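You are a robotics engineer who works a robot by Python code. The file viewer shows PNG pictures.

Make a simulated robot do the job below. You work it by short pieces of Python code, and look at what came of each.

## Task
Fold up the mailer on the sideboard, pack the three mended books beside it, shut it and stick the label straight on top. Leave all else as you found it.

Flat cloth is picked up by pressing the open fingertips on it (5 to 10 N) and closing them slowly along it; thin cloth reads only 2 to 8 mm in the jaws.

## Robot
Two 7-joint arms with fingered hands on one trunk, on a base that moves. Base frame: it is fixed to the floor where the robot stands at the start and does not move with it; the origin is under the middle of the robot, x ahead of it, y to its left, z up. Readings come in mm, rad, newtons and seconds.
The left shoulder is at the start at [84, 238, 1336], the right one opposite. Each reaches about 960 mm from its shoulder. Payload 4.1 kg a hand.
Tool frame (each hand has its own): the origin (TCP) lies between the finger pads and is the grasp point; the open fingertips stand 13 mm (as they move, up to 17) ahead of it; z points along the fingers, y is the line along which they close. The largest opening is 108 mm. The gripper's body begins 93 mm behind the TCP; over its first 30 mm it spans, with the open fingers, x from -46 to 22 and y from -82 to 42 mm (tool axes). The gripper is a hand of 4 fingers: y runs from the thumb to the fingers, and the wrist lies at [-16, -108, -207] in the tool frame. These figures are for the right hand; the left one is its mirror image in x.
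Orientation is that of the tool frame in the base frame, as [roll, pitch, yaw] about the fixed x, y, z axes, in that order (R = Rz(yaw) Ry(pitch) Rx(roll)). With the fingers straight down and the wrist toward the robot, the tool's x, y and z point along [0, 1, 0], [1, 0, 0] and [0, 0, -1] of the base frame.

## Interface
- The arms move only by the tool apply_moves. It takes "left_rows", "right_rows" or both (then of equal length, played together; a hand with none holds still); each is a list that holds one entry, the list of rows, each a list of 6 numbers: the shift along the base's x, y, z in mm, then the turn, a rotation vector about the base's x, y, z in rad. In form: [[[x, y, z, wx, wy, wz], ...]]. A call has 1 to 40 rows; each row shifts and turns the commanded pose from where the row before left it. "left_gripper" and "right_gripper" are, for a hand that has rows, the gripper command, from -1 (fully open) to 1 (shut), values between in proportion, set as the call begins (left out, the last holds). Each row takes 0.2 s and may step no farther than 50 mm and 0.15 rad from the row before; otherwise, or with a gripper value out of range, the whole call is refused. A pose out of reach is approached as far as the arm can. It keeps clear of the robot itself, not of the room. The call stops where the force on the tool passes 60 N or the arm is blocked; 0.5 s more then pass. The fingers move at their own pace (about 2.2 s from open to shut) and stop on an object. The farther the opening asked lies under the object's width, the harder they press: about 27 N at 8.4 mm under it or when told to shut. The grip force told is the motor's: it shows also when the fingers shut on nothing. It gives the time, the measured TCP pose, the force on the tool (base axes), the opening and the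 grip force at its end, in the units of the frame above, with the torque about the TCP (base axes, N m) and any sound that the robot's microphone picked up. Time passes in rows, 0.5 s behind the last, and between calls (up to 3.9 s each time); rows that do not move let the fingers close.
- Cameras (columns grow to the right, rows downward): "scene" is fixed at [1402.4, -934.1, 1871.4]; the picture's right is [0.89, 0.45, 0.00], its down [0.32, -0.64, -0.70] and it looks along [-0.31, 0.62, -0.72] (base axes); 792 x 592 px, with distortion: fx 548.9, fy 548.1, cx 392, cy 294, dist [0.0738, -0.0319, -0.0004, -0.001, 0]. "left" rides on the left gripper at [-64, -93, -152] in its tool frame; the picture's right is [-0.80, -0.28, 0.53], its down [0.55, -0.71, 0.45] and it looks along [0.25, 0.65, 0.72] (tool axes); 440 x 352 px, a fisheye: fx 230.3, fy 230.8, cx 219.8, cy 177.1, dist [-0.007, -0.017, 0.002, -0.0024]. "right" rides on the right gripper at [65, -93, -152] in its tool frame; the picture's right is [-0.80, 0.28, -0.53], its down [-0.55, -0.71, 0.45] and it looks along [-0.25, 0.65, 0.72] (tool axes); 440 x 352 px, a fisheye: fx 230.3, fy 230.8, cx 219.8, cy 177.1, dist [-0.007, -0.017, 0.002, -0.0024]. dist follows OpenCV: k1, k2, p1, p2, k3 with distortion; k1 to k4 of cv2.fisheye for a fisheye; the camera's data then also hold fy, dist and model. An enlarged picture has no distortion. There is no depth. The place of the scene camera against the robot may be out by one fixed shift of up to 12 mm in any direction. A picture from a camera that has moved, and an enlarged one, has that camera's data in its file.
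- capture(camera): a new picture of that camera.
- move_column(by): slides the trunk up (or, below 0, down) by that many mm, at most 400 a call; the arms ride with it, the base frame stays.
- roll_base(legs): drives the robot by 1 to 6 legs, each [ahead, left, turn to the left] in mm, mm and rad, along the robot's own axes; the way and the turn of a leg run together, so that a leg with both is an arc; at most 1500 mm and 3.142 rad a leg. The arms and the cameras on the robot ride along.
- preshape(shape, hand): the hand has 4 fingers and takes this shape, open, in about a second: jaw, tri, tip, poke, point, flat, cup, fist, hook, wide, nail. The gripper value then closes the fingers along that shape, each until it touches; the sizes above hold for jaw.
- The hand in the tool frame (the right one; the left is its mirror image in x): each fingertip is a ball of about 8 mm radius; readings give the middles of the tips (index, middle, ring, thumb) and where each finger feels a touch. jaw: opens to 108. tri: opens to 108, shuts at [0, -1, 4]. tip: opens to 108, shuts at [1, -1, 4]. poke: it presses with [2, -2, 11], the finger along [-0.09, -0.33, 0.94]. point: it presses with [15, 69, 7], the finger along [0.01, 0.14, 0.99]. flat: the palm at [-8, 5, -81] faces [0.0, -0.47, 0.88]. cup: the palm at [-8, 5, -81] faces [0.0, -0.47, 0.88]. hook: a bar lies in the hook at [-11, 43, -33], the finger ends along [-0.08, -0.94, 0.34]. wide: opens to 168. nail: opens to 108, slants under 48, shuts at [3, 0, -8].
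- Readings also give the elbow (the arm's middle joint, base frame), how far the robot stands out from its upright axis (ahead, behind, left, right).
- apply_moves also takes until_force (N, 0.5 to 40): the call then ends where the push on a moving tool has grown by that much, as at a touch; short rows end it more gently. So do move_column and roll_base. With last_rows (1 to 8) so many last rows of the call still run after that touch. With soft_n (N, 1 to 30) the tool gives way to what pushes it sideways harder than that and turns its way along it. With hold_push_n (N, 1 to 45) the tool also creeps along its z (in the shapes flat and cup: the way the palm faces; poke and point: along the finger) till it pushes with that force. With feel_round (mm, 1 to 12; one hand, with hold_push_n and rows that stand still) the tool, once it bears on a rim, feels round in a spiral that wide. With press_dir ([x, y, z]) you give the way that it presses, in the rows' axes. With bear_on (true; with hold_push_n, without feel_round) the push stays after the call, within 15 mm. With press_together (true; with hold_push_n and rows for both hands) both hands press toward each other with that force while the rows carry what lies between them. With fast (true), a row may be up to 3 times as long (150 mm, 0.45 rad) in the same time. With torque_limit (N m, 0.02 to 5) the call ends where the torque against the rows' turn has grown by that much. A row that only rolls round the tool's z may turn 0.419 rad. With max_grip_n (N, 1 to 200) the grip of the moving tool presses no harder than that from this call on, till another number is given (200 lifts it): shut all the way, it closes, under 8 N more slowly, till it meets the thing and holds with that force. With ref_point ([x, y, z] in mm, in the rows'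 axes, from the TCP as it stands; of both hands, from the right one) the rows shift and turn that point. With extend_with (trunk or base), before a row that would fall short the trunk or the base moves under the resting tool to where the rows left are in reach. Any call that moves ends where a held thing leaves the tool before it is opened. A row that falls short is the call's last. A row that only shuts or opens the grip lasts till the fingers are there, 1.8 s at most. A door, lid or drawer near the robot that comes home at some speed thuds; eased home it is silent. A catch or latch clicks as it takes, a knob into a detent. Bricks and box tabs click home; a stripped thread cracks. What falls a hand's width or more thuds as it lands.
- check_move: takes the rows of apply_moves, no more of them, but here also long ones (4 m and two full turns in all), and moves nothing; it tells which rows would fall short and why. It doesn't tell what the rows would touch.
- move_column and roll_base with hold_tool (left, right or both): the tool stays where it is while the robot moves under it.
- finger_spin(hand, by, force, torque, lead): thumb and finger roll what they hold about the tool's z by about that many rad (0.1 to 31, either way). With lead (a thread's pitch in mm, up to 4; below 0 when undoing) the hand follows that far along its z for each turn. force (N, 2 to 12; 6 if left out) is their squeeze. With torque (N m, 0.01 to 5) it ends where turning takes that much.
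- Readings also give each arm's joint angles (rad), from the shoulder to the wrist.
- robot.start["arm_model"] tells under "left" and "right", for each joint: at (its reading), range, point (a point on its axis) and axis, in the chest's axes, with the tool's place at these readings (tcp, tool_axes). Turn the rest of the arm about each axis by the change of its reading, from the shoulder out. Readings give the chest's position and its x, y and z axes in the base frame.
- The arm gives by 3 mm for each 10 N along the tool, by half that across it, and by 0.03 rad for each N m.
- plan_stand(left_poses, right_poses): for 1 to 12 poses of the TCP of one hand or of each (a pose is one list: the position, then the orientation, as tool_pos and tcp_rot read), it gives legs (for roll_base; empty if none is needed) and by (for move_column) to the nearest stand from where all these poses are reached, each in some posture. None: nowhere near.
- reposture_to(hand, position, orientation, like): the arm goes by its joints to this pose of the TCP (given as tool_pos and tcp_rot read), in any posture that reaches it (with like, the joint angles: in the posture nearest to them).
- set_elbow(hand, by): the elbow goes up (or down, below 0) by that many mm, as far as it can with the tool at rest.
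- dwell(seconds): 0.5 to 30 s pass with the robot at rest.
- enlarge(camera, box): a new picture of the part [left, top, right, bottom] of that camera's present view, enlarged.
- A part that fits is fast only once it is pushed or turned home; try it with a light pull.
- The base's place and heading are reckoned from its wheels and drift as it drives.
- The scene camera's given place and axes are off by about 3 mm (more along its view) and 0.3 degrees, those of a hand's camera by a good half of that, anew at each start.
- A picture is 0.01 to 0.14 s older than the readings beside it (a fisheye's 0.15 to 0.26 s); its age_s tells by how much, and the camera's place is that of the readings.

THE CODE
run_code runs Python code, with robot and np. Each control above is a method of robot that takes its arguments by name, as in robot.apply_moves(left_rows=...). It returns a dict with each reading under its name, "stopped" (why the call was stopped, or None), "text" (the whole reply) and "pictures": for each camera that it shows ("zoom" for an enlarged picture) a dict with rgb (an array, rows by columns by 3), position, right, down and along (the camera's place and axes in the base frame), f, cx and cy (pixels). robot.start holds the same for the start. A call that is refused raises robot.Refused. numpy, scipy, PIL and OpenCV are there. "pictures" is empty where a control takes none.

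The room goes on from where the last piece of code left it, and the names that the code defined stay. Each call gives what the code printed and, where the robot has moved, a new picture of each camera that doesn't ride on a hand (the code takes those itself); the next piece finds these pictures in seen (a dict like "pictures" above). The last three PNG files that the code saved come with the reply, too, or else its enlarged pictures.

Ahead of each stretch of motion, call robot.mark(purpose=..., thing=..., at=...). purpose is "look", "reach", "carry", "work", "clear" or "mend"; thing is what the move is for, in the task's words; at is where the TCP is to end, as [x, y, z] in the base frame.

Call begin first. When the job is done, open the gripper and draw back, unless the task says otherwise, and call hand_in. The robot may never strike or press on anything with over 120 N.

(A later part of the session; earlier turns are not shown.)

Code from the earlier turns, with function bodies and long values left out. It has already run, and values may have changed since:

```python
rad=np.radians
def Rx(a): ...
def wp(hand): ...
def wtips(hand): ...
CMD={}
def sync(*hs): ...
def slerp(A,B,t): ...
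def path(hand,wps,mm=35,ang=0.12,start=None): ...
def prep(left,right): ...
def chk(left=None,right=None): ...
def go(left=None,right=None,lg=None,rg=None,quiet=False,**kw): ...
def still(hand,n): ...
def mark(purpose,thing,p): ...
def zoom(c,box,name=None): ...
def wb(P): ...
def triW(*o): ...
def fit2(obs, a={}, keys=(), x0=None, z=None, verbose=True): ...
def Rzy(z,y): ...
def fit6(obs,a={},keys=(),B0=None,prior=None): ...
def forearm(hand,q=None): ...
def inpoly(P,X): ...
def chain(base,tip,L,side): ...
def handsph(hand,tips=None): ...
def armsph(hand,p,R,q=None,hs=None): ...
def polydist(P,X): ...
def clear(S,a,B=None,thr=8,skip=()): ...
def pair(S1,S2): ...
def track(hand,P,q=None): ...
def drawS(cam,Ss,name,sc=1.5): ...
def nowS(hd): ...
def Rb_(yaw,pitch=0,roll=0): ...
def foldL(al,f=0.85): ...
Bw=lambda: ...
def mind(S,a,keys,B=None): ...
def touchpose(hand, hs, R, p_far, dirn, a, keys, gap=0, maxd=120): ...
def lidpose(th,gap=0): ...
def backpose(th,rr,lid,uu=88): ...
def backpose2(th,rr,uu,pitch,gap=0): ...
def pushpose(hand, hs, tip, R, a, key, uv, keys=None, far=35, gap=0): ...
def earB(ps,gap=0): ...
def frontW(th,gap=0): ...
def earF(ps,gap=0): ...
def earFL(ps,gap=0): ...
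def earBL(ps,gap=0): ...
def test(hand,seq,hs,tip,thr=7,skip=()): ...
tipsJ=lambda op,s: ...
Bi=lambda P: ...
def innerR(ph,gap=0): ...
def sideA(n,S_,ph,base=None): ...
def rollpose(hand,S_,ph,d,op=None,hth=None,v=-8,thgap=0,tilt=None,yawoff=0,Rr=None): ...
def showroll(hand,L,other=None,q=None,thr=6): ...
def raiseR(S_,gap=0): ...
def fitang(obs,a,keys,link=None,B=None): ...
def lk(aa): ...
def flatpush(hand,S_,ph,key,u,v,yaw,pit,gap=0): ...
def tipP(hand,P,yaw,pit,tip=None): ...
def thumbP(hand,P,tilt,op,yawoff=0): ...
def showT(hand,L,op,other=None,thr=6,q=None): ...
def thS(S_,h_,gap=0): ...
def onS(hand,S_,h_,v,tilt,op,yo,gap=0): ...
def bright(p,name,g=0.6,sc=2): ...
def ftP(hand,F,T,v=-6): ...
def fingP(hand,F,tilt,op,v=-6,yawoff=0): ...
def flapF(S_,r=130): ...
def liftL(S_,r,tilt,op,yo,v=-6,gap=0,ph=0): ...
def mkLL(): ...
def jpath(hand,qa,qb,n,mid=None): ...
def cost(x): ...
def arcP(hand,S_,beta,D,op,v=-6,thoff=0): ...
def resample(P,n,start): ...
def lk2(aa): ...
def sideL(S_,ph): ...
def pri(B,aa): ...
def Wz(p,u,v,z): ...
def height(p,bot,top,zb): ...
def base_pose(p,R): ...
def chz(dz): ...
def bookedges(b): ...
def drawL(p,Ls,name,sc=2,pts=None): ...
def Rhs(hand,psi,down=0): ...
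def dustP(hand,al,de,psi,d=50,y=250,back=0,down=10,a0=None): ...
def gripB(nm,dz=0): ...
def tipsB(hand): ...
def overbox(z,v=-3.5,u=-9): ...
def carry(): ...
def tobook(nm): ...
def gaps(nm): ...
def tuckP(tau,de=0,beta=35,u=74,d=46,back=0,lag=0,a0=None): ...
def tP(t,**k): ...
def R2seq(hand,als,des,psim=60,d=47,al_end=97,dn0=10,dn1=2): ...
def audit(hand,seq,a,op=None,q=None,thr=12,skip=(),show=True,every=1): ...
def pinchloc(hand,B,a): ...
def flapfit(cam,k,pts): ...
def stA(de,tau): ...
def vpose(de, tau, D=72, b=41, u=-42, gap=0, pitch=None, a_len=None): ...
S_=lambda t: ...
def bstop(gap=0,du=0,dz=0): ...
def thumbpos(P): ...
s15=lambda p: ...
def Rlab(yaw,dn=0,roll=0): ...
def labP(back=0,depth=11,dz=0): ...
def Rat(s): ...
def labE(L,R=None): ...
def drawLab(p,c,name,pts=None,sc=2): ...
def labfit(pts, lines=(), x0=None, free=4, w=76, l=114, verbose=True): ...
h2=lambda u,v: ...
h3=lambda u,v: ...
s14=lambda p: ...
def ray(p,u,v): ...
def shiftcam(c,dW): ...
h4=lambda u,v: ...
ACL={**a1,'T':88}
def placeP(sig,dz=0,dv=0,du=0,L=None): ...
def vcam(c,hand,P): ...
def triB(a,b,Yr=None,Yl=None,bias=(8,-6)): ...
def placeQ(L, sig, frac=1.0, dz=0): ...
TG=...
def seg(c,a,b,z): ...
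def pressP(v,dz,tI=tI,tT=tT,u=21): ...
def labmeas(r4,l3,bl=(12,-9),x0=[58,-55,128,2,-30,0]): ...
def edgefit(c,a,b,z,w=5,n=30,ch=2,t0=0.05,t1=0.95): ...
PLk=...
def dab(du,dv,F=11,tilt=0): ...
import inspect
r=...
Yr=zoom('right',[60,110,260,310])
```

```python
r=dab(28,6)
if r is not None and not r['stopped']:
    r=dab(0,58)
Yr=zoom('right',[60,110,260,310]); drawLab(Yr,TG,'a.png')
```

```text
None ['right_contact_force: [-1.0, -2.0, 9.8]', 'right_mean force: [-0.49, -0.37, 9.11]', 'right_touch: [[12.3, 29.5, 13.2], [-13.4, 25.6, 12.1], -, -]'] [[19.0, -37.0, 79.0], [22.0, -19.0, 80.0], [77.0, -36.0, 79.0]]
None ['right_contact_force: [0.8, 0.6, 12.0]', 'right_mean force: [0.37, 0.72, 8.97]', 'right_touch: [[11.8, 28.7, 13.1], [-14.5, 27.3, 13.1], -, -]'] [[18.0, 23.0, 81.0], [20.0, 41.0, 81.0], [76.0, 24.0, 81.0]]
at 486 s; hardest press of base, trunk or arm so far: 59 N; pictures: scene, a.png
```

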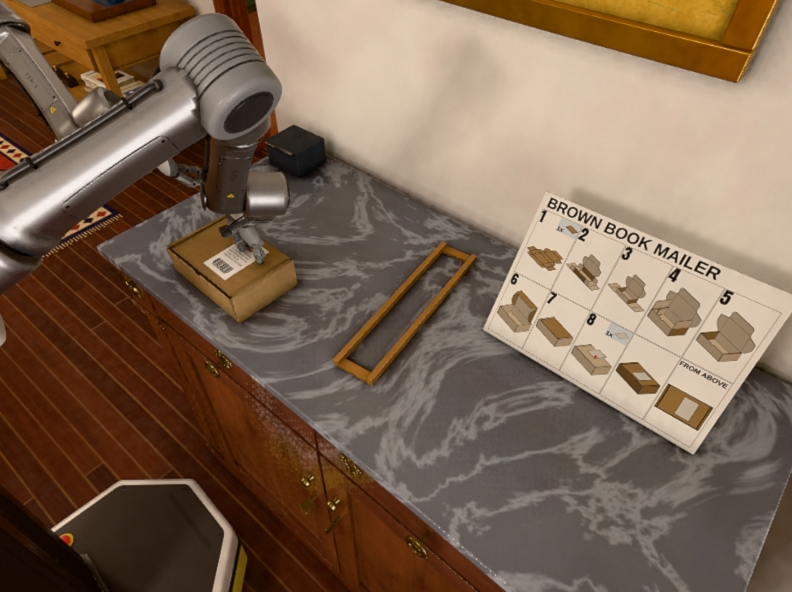

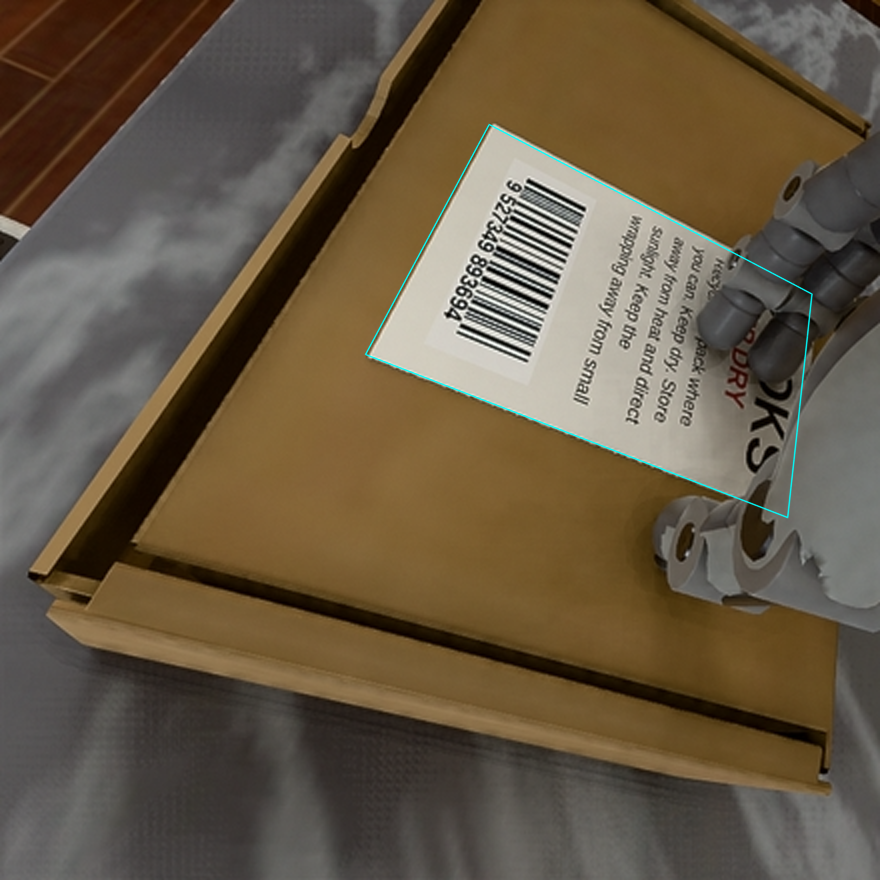

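```python
Y0=zoom('right',[60,110,260,310])
S0=zoom('scene',[150,200,320,330])
sync('right'); p,R=CMD['right']
d=Bw()[:3,:3]@np.array([0,5,0.13])
mark('work','label',p+d)
r=go(right=[(p,R),(p,R)]+[(p+d*(i+1)/3,R) for i in range(3)]+[(p+d,R)],hold_push_n=3,quiet=True)
print(r['stopped'],[l for l in r['text'].split('\n') if l.startswith(('right_mean','right_touch','right_contact')) or 'leant' in l or 'sound' in l], Bi(wtips('right'))[[0,1,3]].round(1).tolist())
Yr=zoom('right',[60,110,260,310]); drawLab(Yr,TG,'a.png')
S1=zoom('scene',[150,200,320,330])
from PIL import Image
Image.fromarray(np.hstack([S0['rgb'],S1['rgb']])).save('b.png')
```

```text
None ['right_contact_force: [-1.2, -1.4, 3.5]', 'right_touch: [[13.7, 28.5, 12.3], [-14.1, 27.2, 12.9], -, -]'] [[20.0, 24.8, 79.6], [22.3, 43.4, 80.7], [78.2, 26.6, 80.9]]
at 488 s; hardest press of base, trunk or arm so far: 59 N; pictures: scene, a.png, b.png
```

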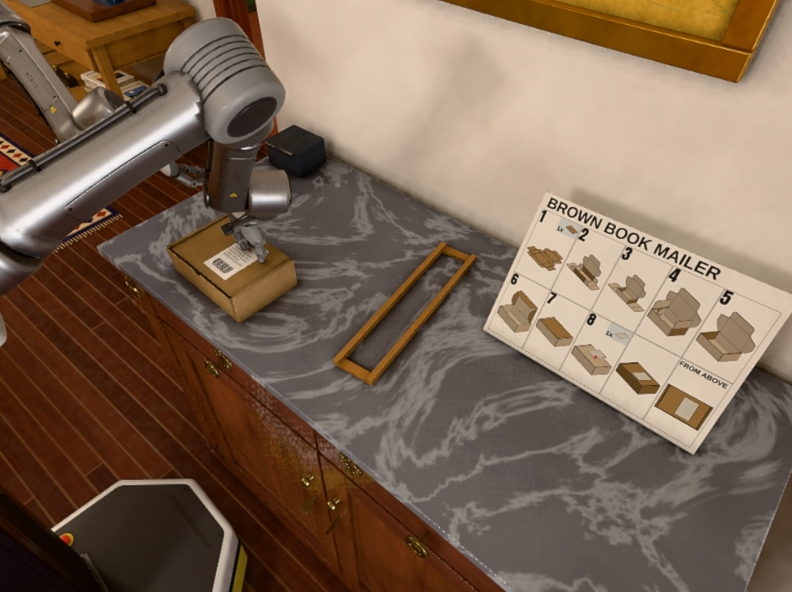

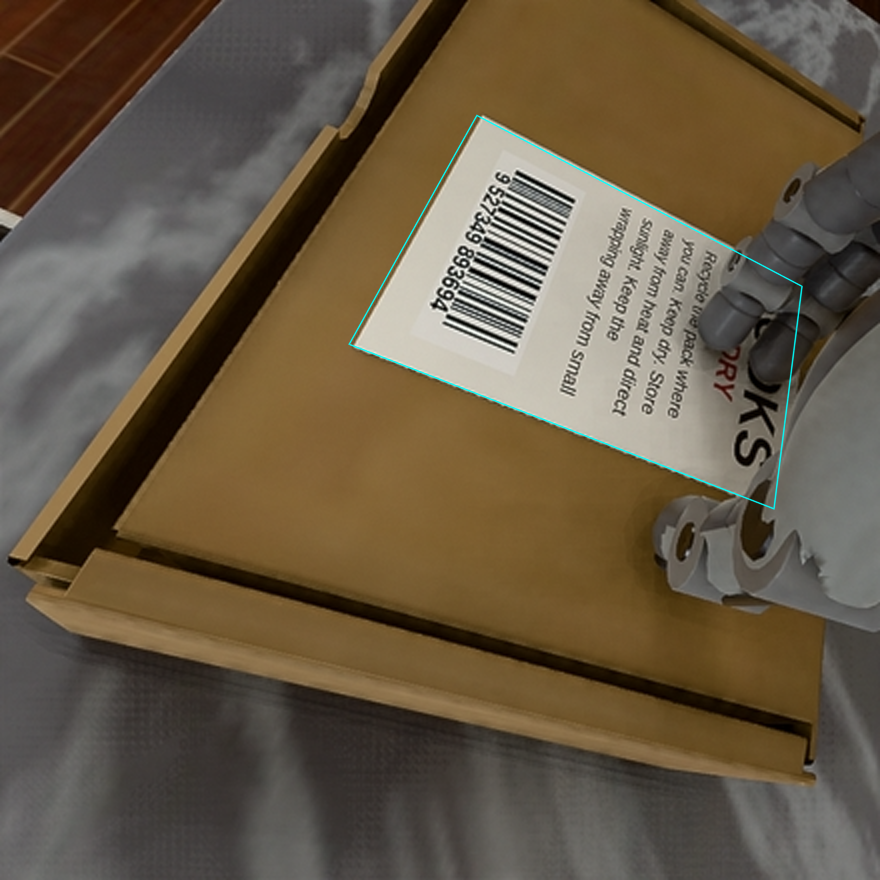

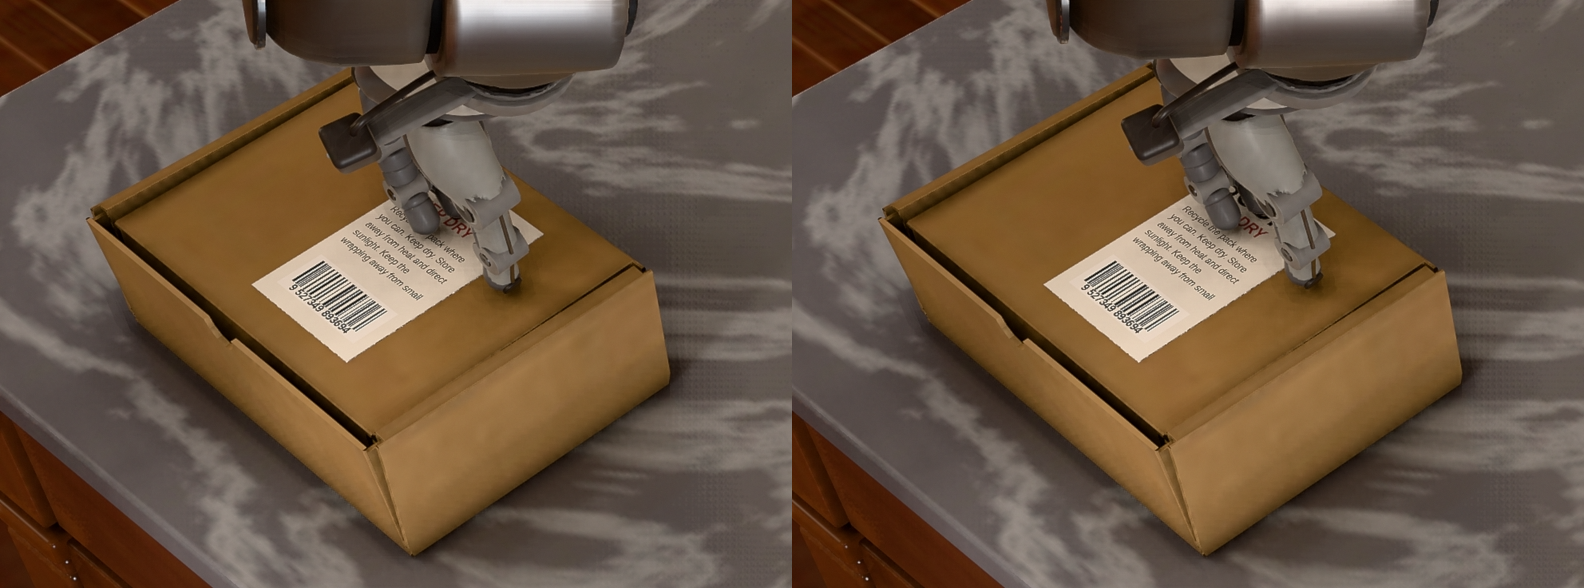

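```python
sync('right'); p,R=CMD['right']
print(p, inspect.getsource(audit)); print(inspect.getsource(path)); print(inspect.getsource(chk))
Bm=Bw()
tgt=(Bm@np.array([150,10,200,1]))[:3]
seq=path('right',[(p+[0,0,10],R,10),(p+[0,0,40],R,20),(p+(tgt-p)*0.35+[0,0,45],R,30),(tgt,R,35)])
print(len(seq), tgt)
try:
    print(audit('right',seq,ACL,op=100))
except Exception as e: print('audit',e)
print(chk(right=seq))
```

```text
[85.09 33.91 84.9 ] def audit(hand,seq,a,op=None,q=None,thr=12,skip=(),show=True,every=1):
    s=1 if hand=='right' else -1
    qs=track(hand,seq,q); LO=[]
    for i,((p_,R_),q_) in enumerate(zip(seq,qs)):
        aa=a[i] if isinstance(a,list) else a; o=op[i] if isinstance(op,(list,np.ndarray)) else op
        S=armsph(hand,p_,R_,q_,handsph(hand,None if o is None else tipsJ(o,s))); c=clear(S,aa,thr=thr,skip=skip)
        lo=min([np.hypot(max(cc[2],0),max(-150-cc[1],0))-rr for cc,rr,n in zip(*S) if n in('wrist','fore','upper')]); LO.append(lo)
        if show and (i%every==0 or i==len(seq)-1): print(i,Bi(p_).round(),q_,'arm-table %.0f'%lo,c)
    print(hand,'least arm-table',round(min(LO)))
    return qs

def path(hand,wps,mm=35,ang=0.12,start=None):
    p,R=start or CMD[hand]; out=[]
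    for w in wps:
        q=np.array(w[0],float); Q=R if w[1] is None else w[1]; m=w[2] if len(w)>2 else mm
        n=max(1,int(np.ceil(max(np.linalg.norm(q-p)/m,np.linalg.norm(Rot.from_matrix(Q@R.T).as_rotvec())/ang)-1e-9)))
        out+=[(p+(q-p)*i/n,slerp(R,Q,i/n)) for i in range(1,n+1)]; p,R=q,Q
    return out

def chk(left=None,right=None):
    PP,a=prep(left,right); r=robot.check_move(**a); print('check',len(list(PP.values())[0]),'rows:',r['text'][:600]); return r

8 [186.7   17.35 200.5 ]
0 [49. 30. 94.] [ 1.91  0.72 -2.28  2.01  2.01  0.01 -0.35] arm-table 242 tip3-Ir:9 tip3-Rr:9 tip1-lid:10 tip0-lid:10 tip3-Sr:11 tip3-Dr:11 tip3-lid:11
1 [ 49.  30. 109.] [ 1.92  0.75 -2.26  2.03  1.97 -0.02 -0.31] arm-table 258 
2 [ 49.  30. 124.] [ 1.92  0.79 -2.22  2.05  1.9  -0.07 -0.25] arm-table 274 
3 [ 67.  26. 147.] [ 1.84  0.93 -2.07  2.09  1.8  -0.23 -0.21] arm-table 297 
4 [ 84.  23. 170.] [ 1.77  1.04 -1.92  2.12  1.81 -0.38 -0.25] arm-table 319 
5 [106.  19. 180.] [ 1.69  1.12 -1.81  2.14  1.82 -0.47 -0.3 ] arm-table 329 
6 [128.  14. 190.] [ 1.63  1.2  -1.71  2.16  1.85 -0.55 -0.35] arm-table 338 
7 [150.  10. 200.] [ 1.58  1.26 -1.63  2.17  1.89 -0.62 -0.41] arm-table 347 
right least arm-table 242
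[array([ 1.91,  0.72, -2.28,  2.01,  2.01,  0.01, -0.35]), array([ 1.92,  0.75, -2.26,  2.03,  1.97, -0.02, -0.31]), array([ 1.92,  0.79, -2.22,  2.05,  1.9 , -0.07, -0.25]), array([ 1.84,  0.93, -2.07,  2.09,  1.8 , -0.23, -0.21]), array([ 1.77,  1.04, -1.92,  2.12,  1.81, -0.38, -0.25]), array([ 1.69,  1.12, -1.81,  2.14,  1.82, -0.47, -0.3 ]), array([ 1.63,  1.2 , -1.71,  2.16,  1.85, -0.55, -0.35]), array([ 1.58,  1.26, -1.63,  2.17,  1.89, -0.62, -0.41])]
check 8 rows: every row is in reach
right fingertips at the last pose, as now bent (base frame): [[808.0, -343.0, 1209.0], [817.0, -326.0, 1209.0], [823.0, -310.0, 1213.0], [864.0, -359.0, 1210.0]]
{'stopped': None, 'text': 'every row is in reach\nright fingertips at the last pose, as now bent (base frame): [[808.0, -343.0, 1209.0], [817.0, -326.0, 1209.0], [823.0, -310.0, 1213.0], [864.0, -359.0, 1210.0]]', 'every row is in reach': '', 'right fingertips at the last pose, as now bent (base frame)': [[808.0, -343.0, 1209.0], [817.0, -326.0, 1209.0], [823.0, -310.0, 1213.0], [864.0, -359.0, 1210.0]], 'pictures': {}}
at 488 s; hardest press of base, trunk or arm so far: 59 N; pictures: scene
```

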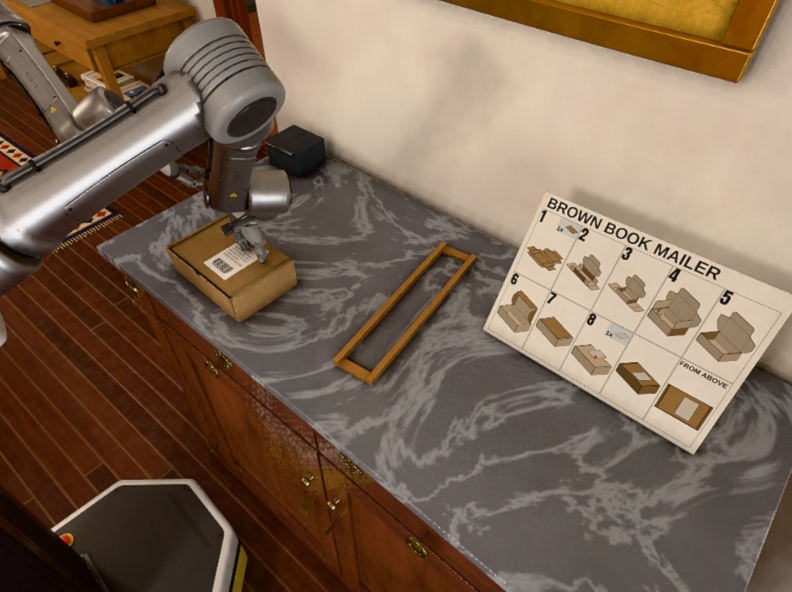

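```python
mark('clear','label',tgt)
r=go(right=seq,rg=-1,quiet=True)
print(r['text'][:1500])
S1=zoom('scene',[150,200,320,330])
Image.fromarray(S1['rgb']).save('a.png')
Cr=robot.capture(camera='right')['pictures']['right']
Cl=robot.capture(camera='left')['pictures']['left']
Image.fromarray(np.hstack([Cl['rgb'],Cr['rgb']])).resize((1760,704),Image.LANCZOS).save('b.png')
```

```text
t: 490.2
left_tool_pos: [524.9, -148.6, 1200.4]
left_tcp_rot: [-1.82, 0.002, -0.331]
left_contact_force: [0.3, -0.7, -0.5]
left_wrist_torque: [0.01, -0.01, -0.01]
left_opening: 105.6
left_grasp_force: 0.0
left_shape: jaw
left_fingertips: [[-8.1, 58.6, 3.7], [10.1, 61.9, 3.8], [27.8, 62.2, 0.1], [6.8, -61.2, 2.4]]
left_joint angles: [1.593, 1.115, -2.016, 2.347, 0.492, -1.115, -1.148]
left_elbow: [181.5, -297.4, 1515.6]
right_tool_pos: [836.9, -347.0, 1214.3]
right_tcp_rot: [-3.14, 0.022, -2.031]
right_contact_force: [0.2, 0.5, 0.4]
right_wrist_torque: [0.02, 0.0, 0.01]
right_opening: 104.6
right_grasp_force: 0.1
right_shape: jaw
right_fingertips: [[8.2, 56.7, 4.3], [-9.6, 62.2, 4.8], [-27.3, 61.6, 1.0], [-6.8, -61.2, 1.5]]
right_joint angles: [1.904, 1.189, -2.012, 2.155, 2.133, -0.426, -0.576]
right_elbow: [1077.3, -644.0, 1607.6]
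right joints allow a turn about the tool's z of: [0.175, -3.142]
trunk travel left (down, up): [-933.0, 7.0]
robot x, y, heading: [514.6, -811.8, 1.237]
stands out: [656.0, 289.0, 564.0, 558.0]
chest position: [515.8, -807.5, 1427.4]
chest axes: [[0.3279, 0.9447, -0.0038], [-0.9447, 0.3279, 0.0003], [0.0016, 0.0035, 1.0]]
hardest press of base, trunk or arm so far: 59 N
at 490 s; hardest press of base, trunk or arm so far: 59 N; pictures: scene, a.png, b.png
```

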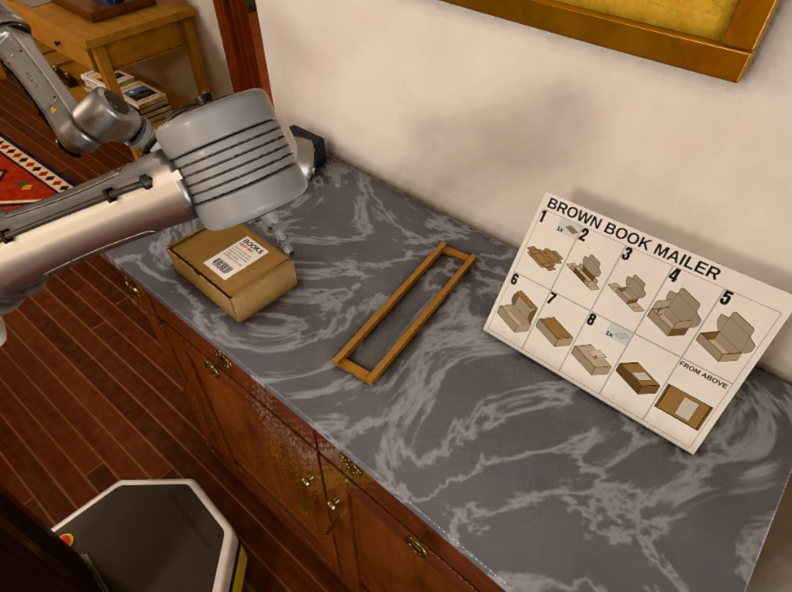

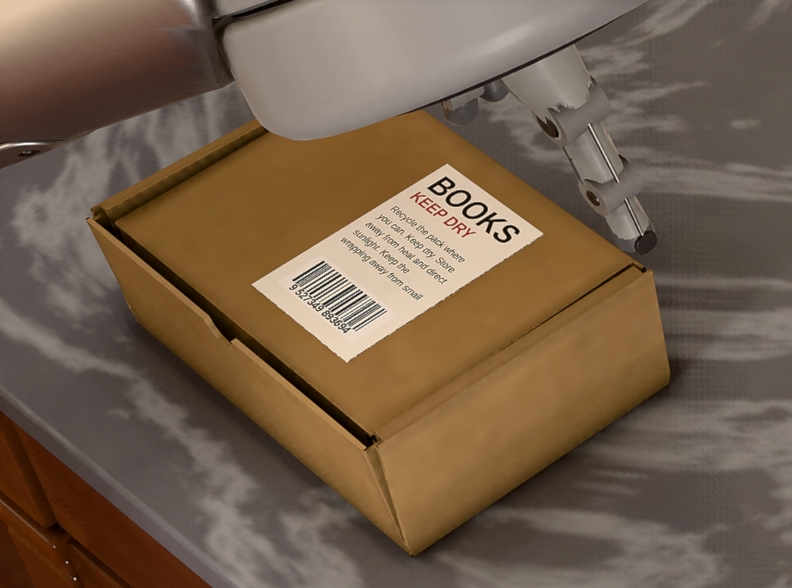

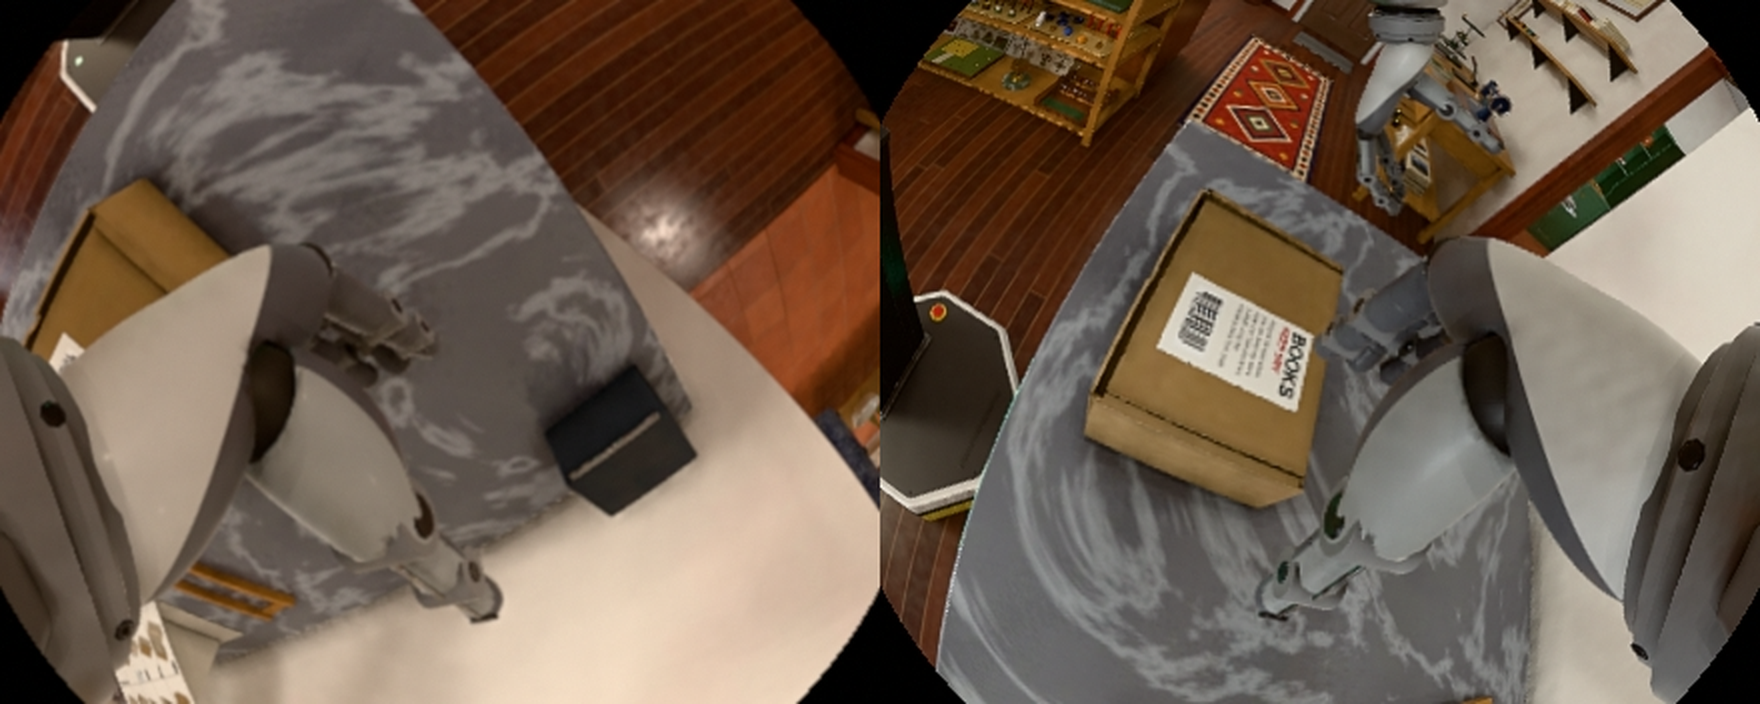

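```python
A=robot.start['pictures']['scene']['rgb']; B=robot.capture(camera='scene')['pictures']['scene']['rgb']
Image.fromarray(np.hstack([A,B])).save('a.png')
Z=zoom('scene',[590,330,730,450]); Z2=zoom('right',[80,80,260,270])
h=700
im=[Image.fromarray(z['rgb']) for z in (Z,Z2)]
im=[i.resize((int(i.width*h/i.height),h),Image.LANCZOS) for i in im]
Image.fromarray(np.hstack([np.array(i) for i in im])).save('b.png')
```

```text
at 490 s; hardest press of base, trunk or arm so far: 59 N; pictures: a.png, b.png
```

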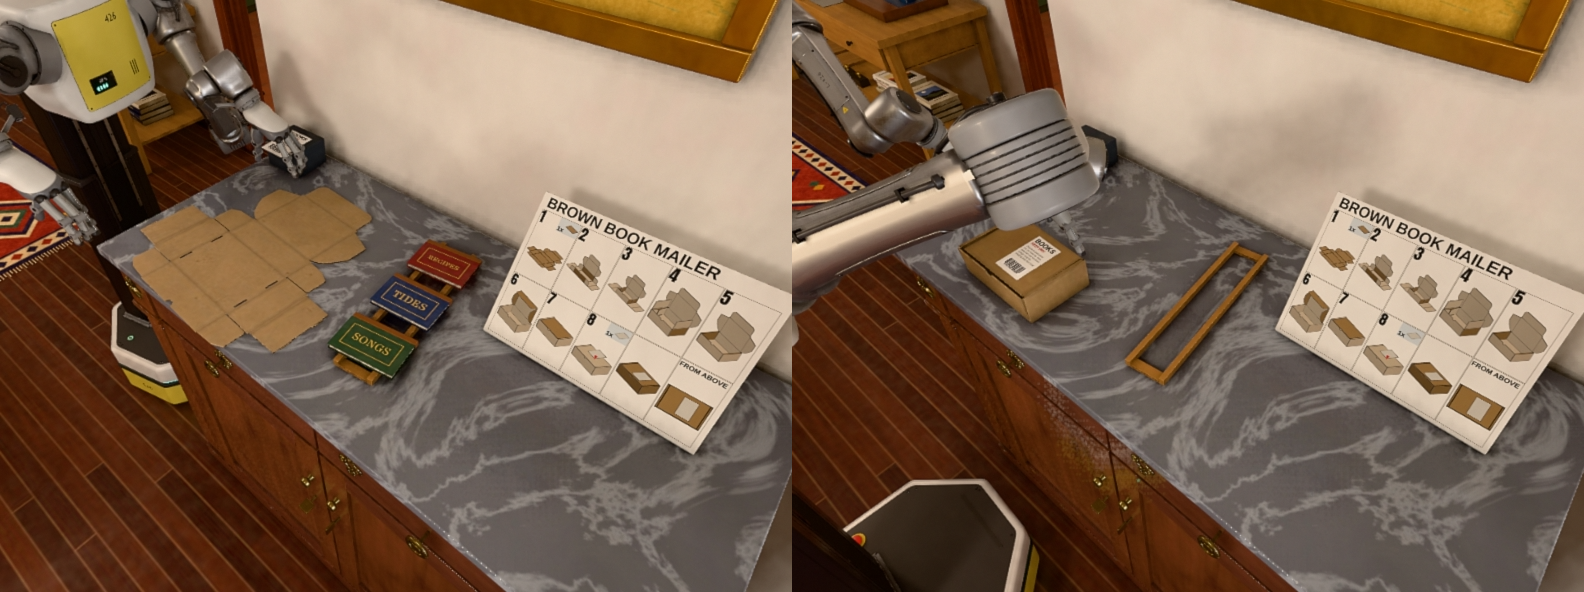

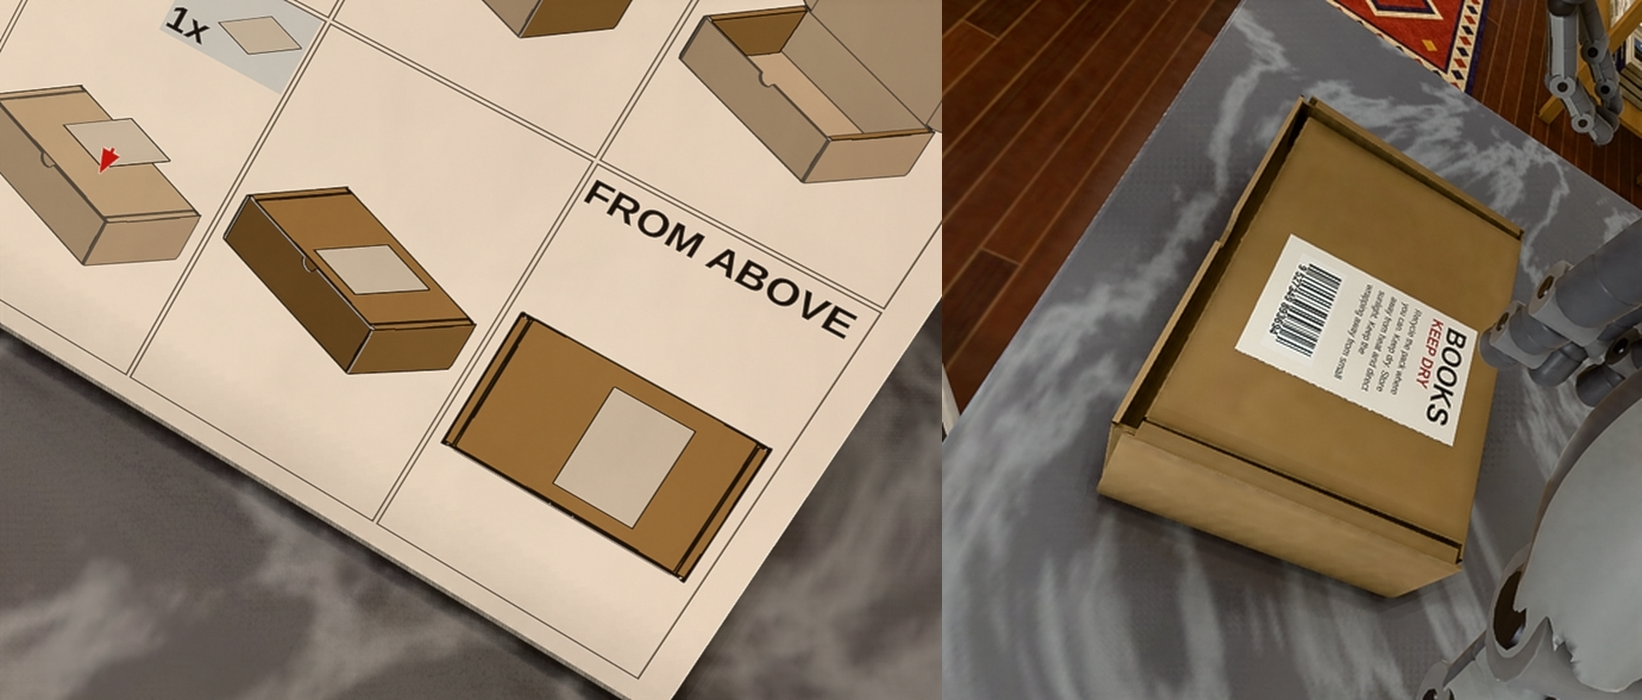

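Request:
hand_in()

```text
Handed in.
```

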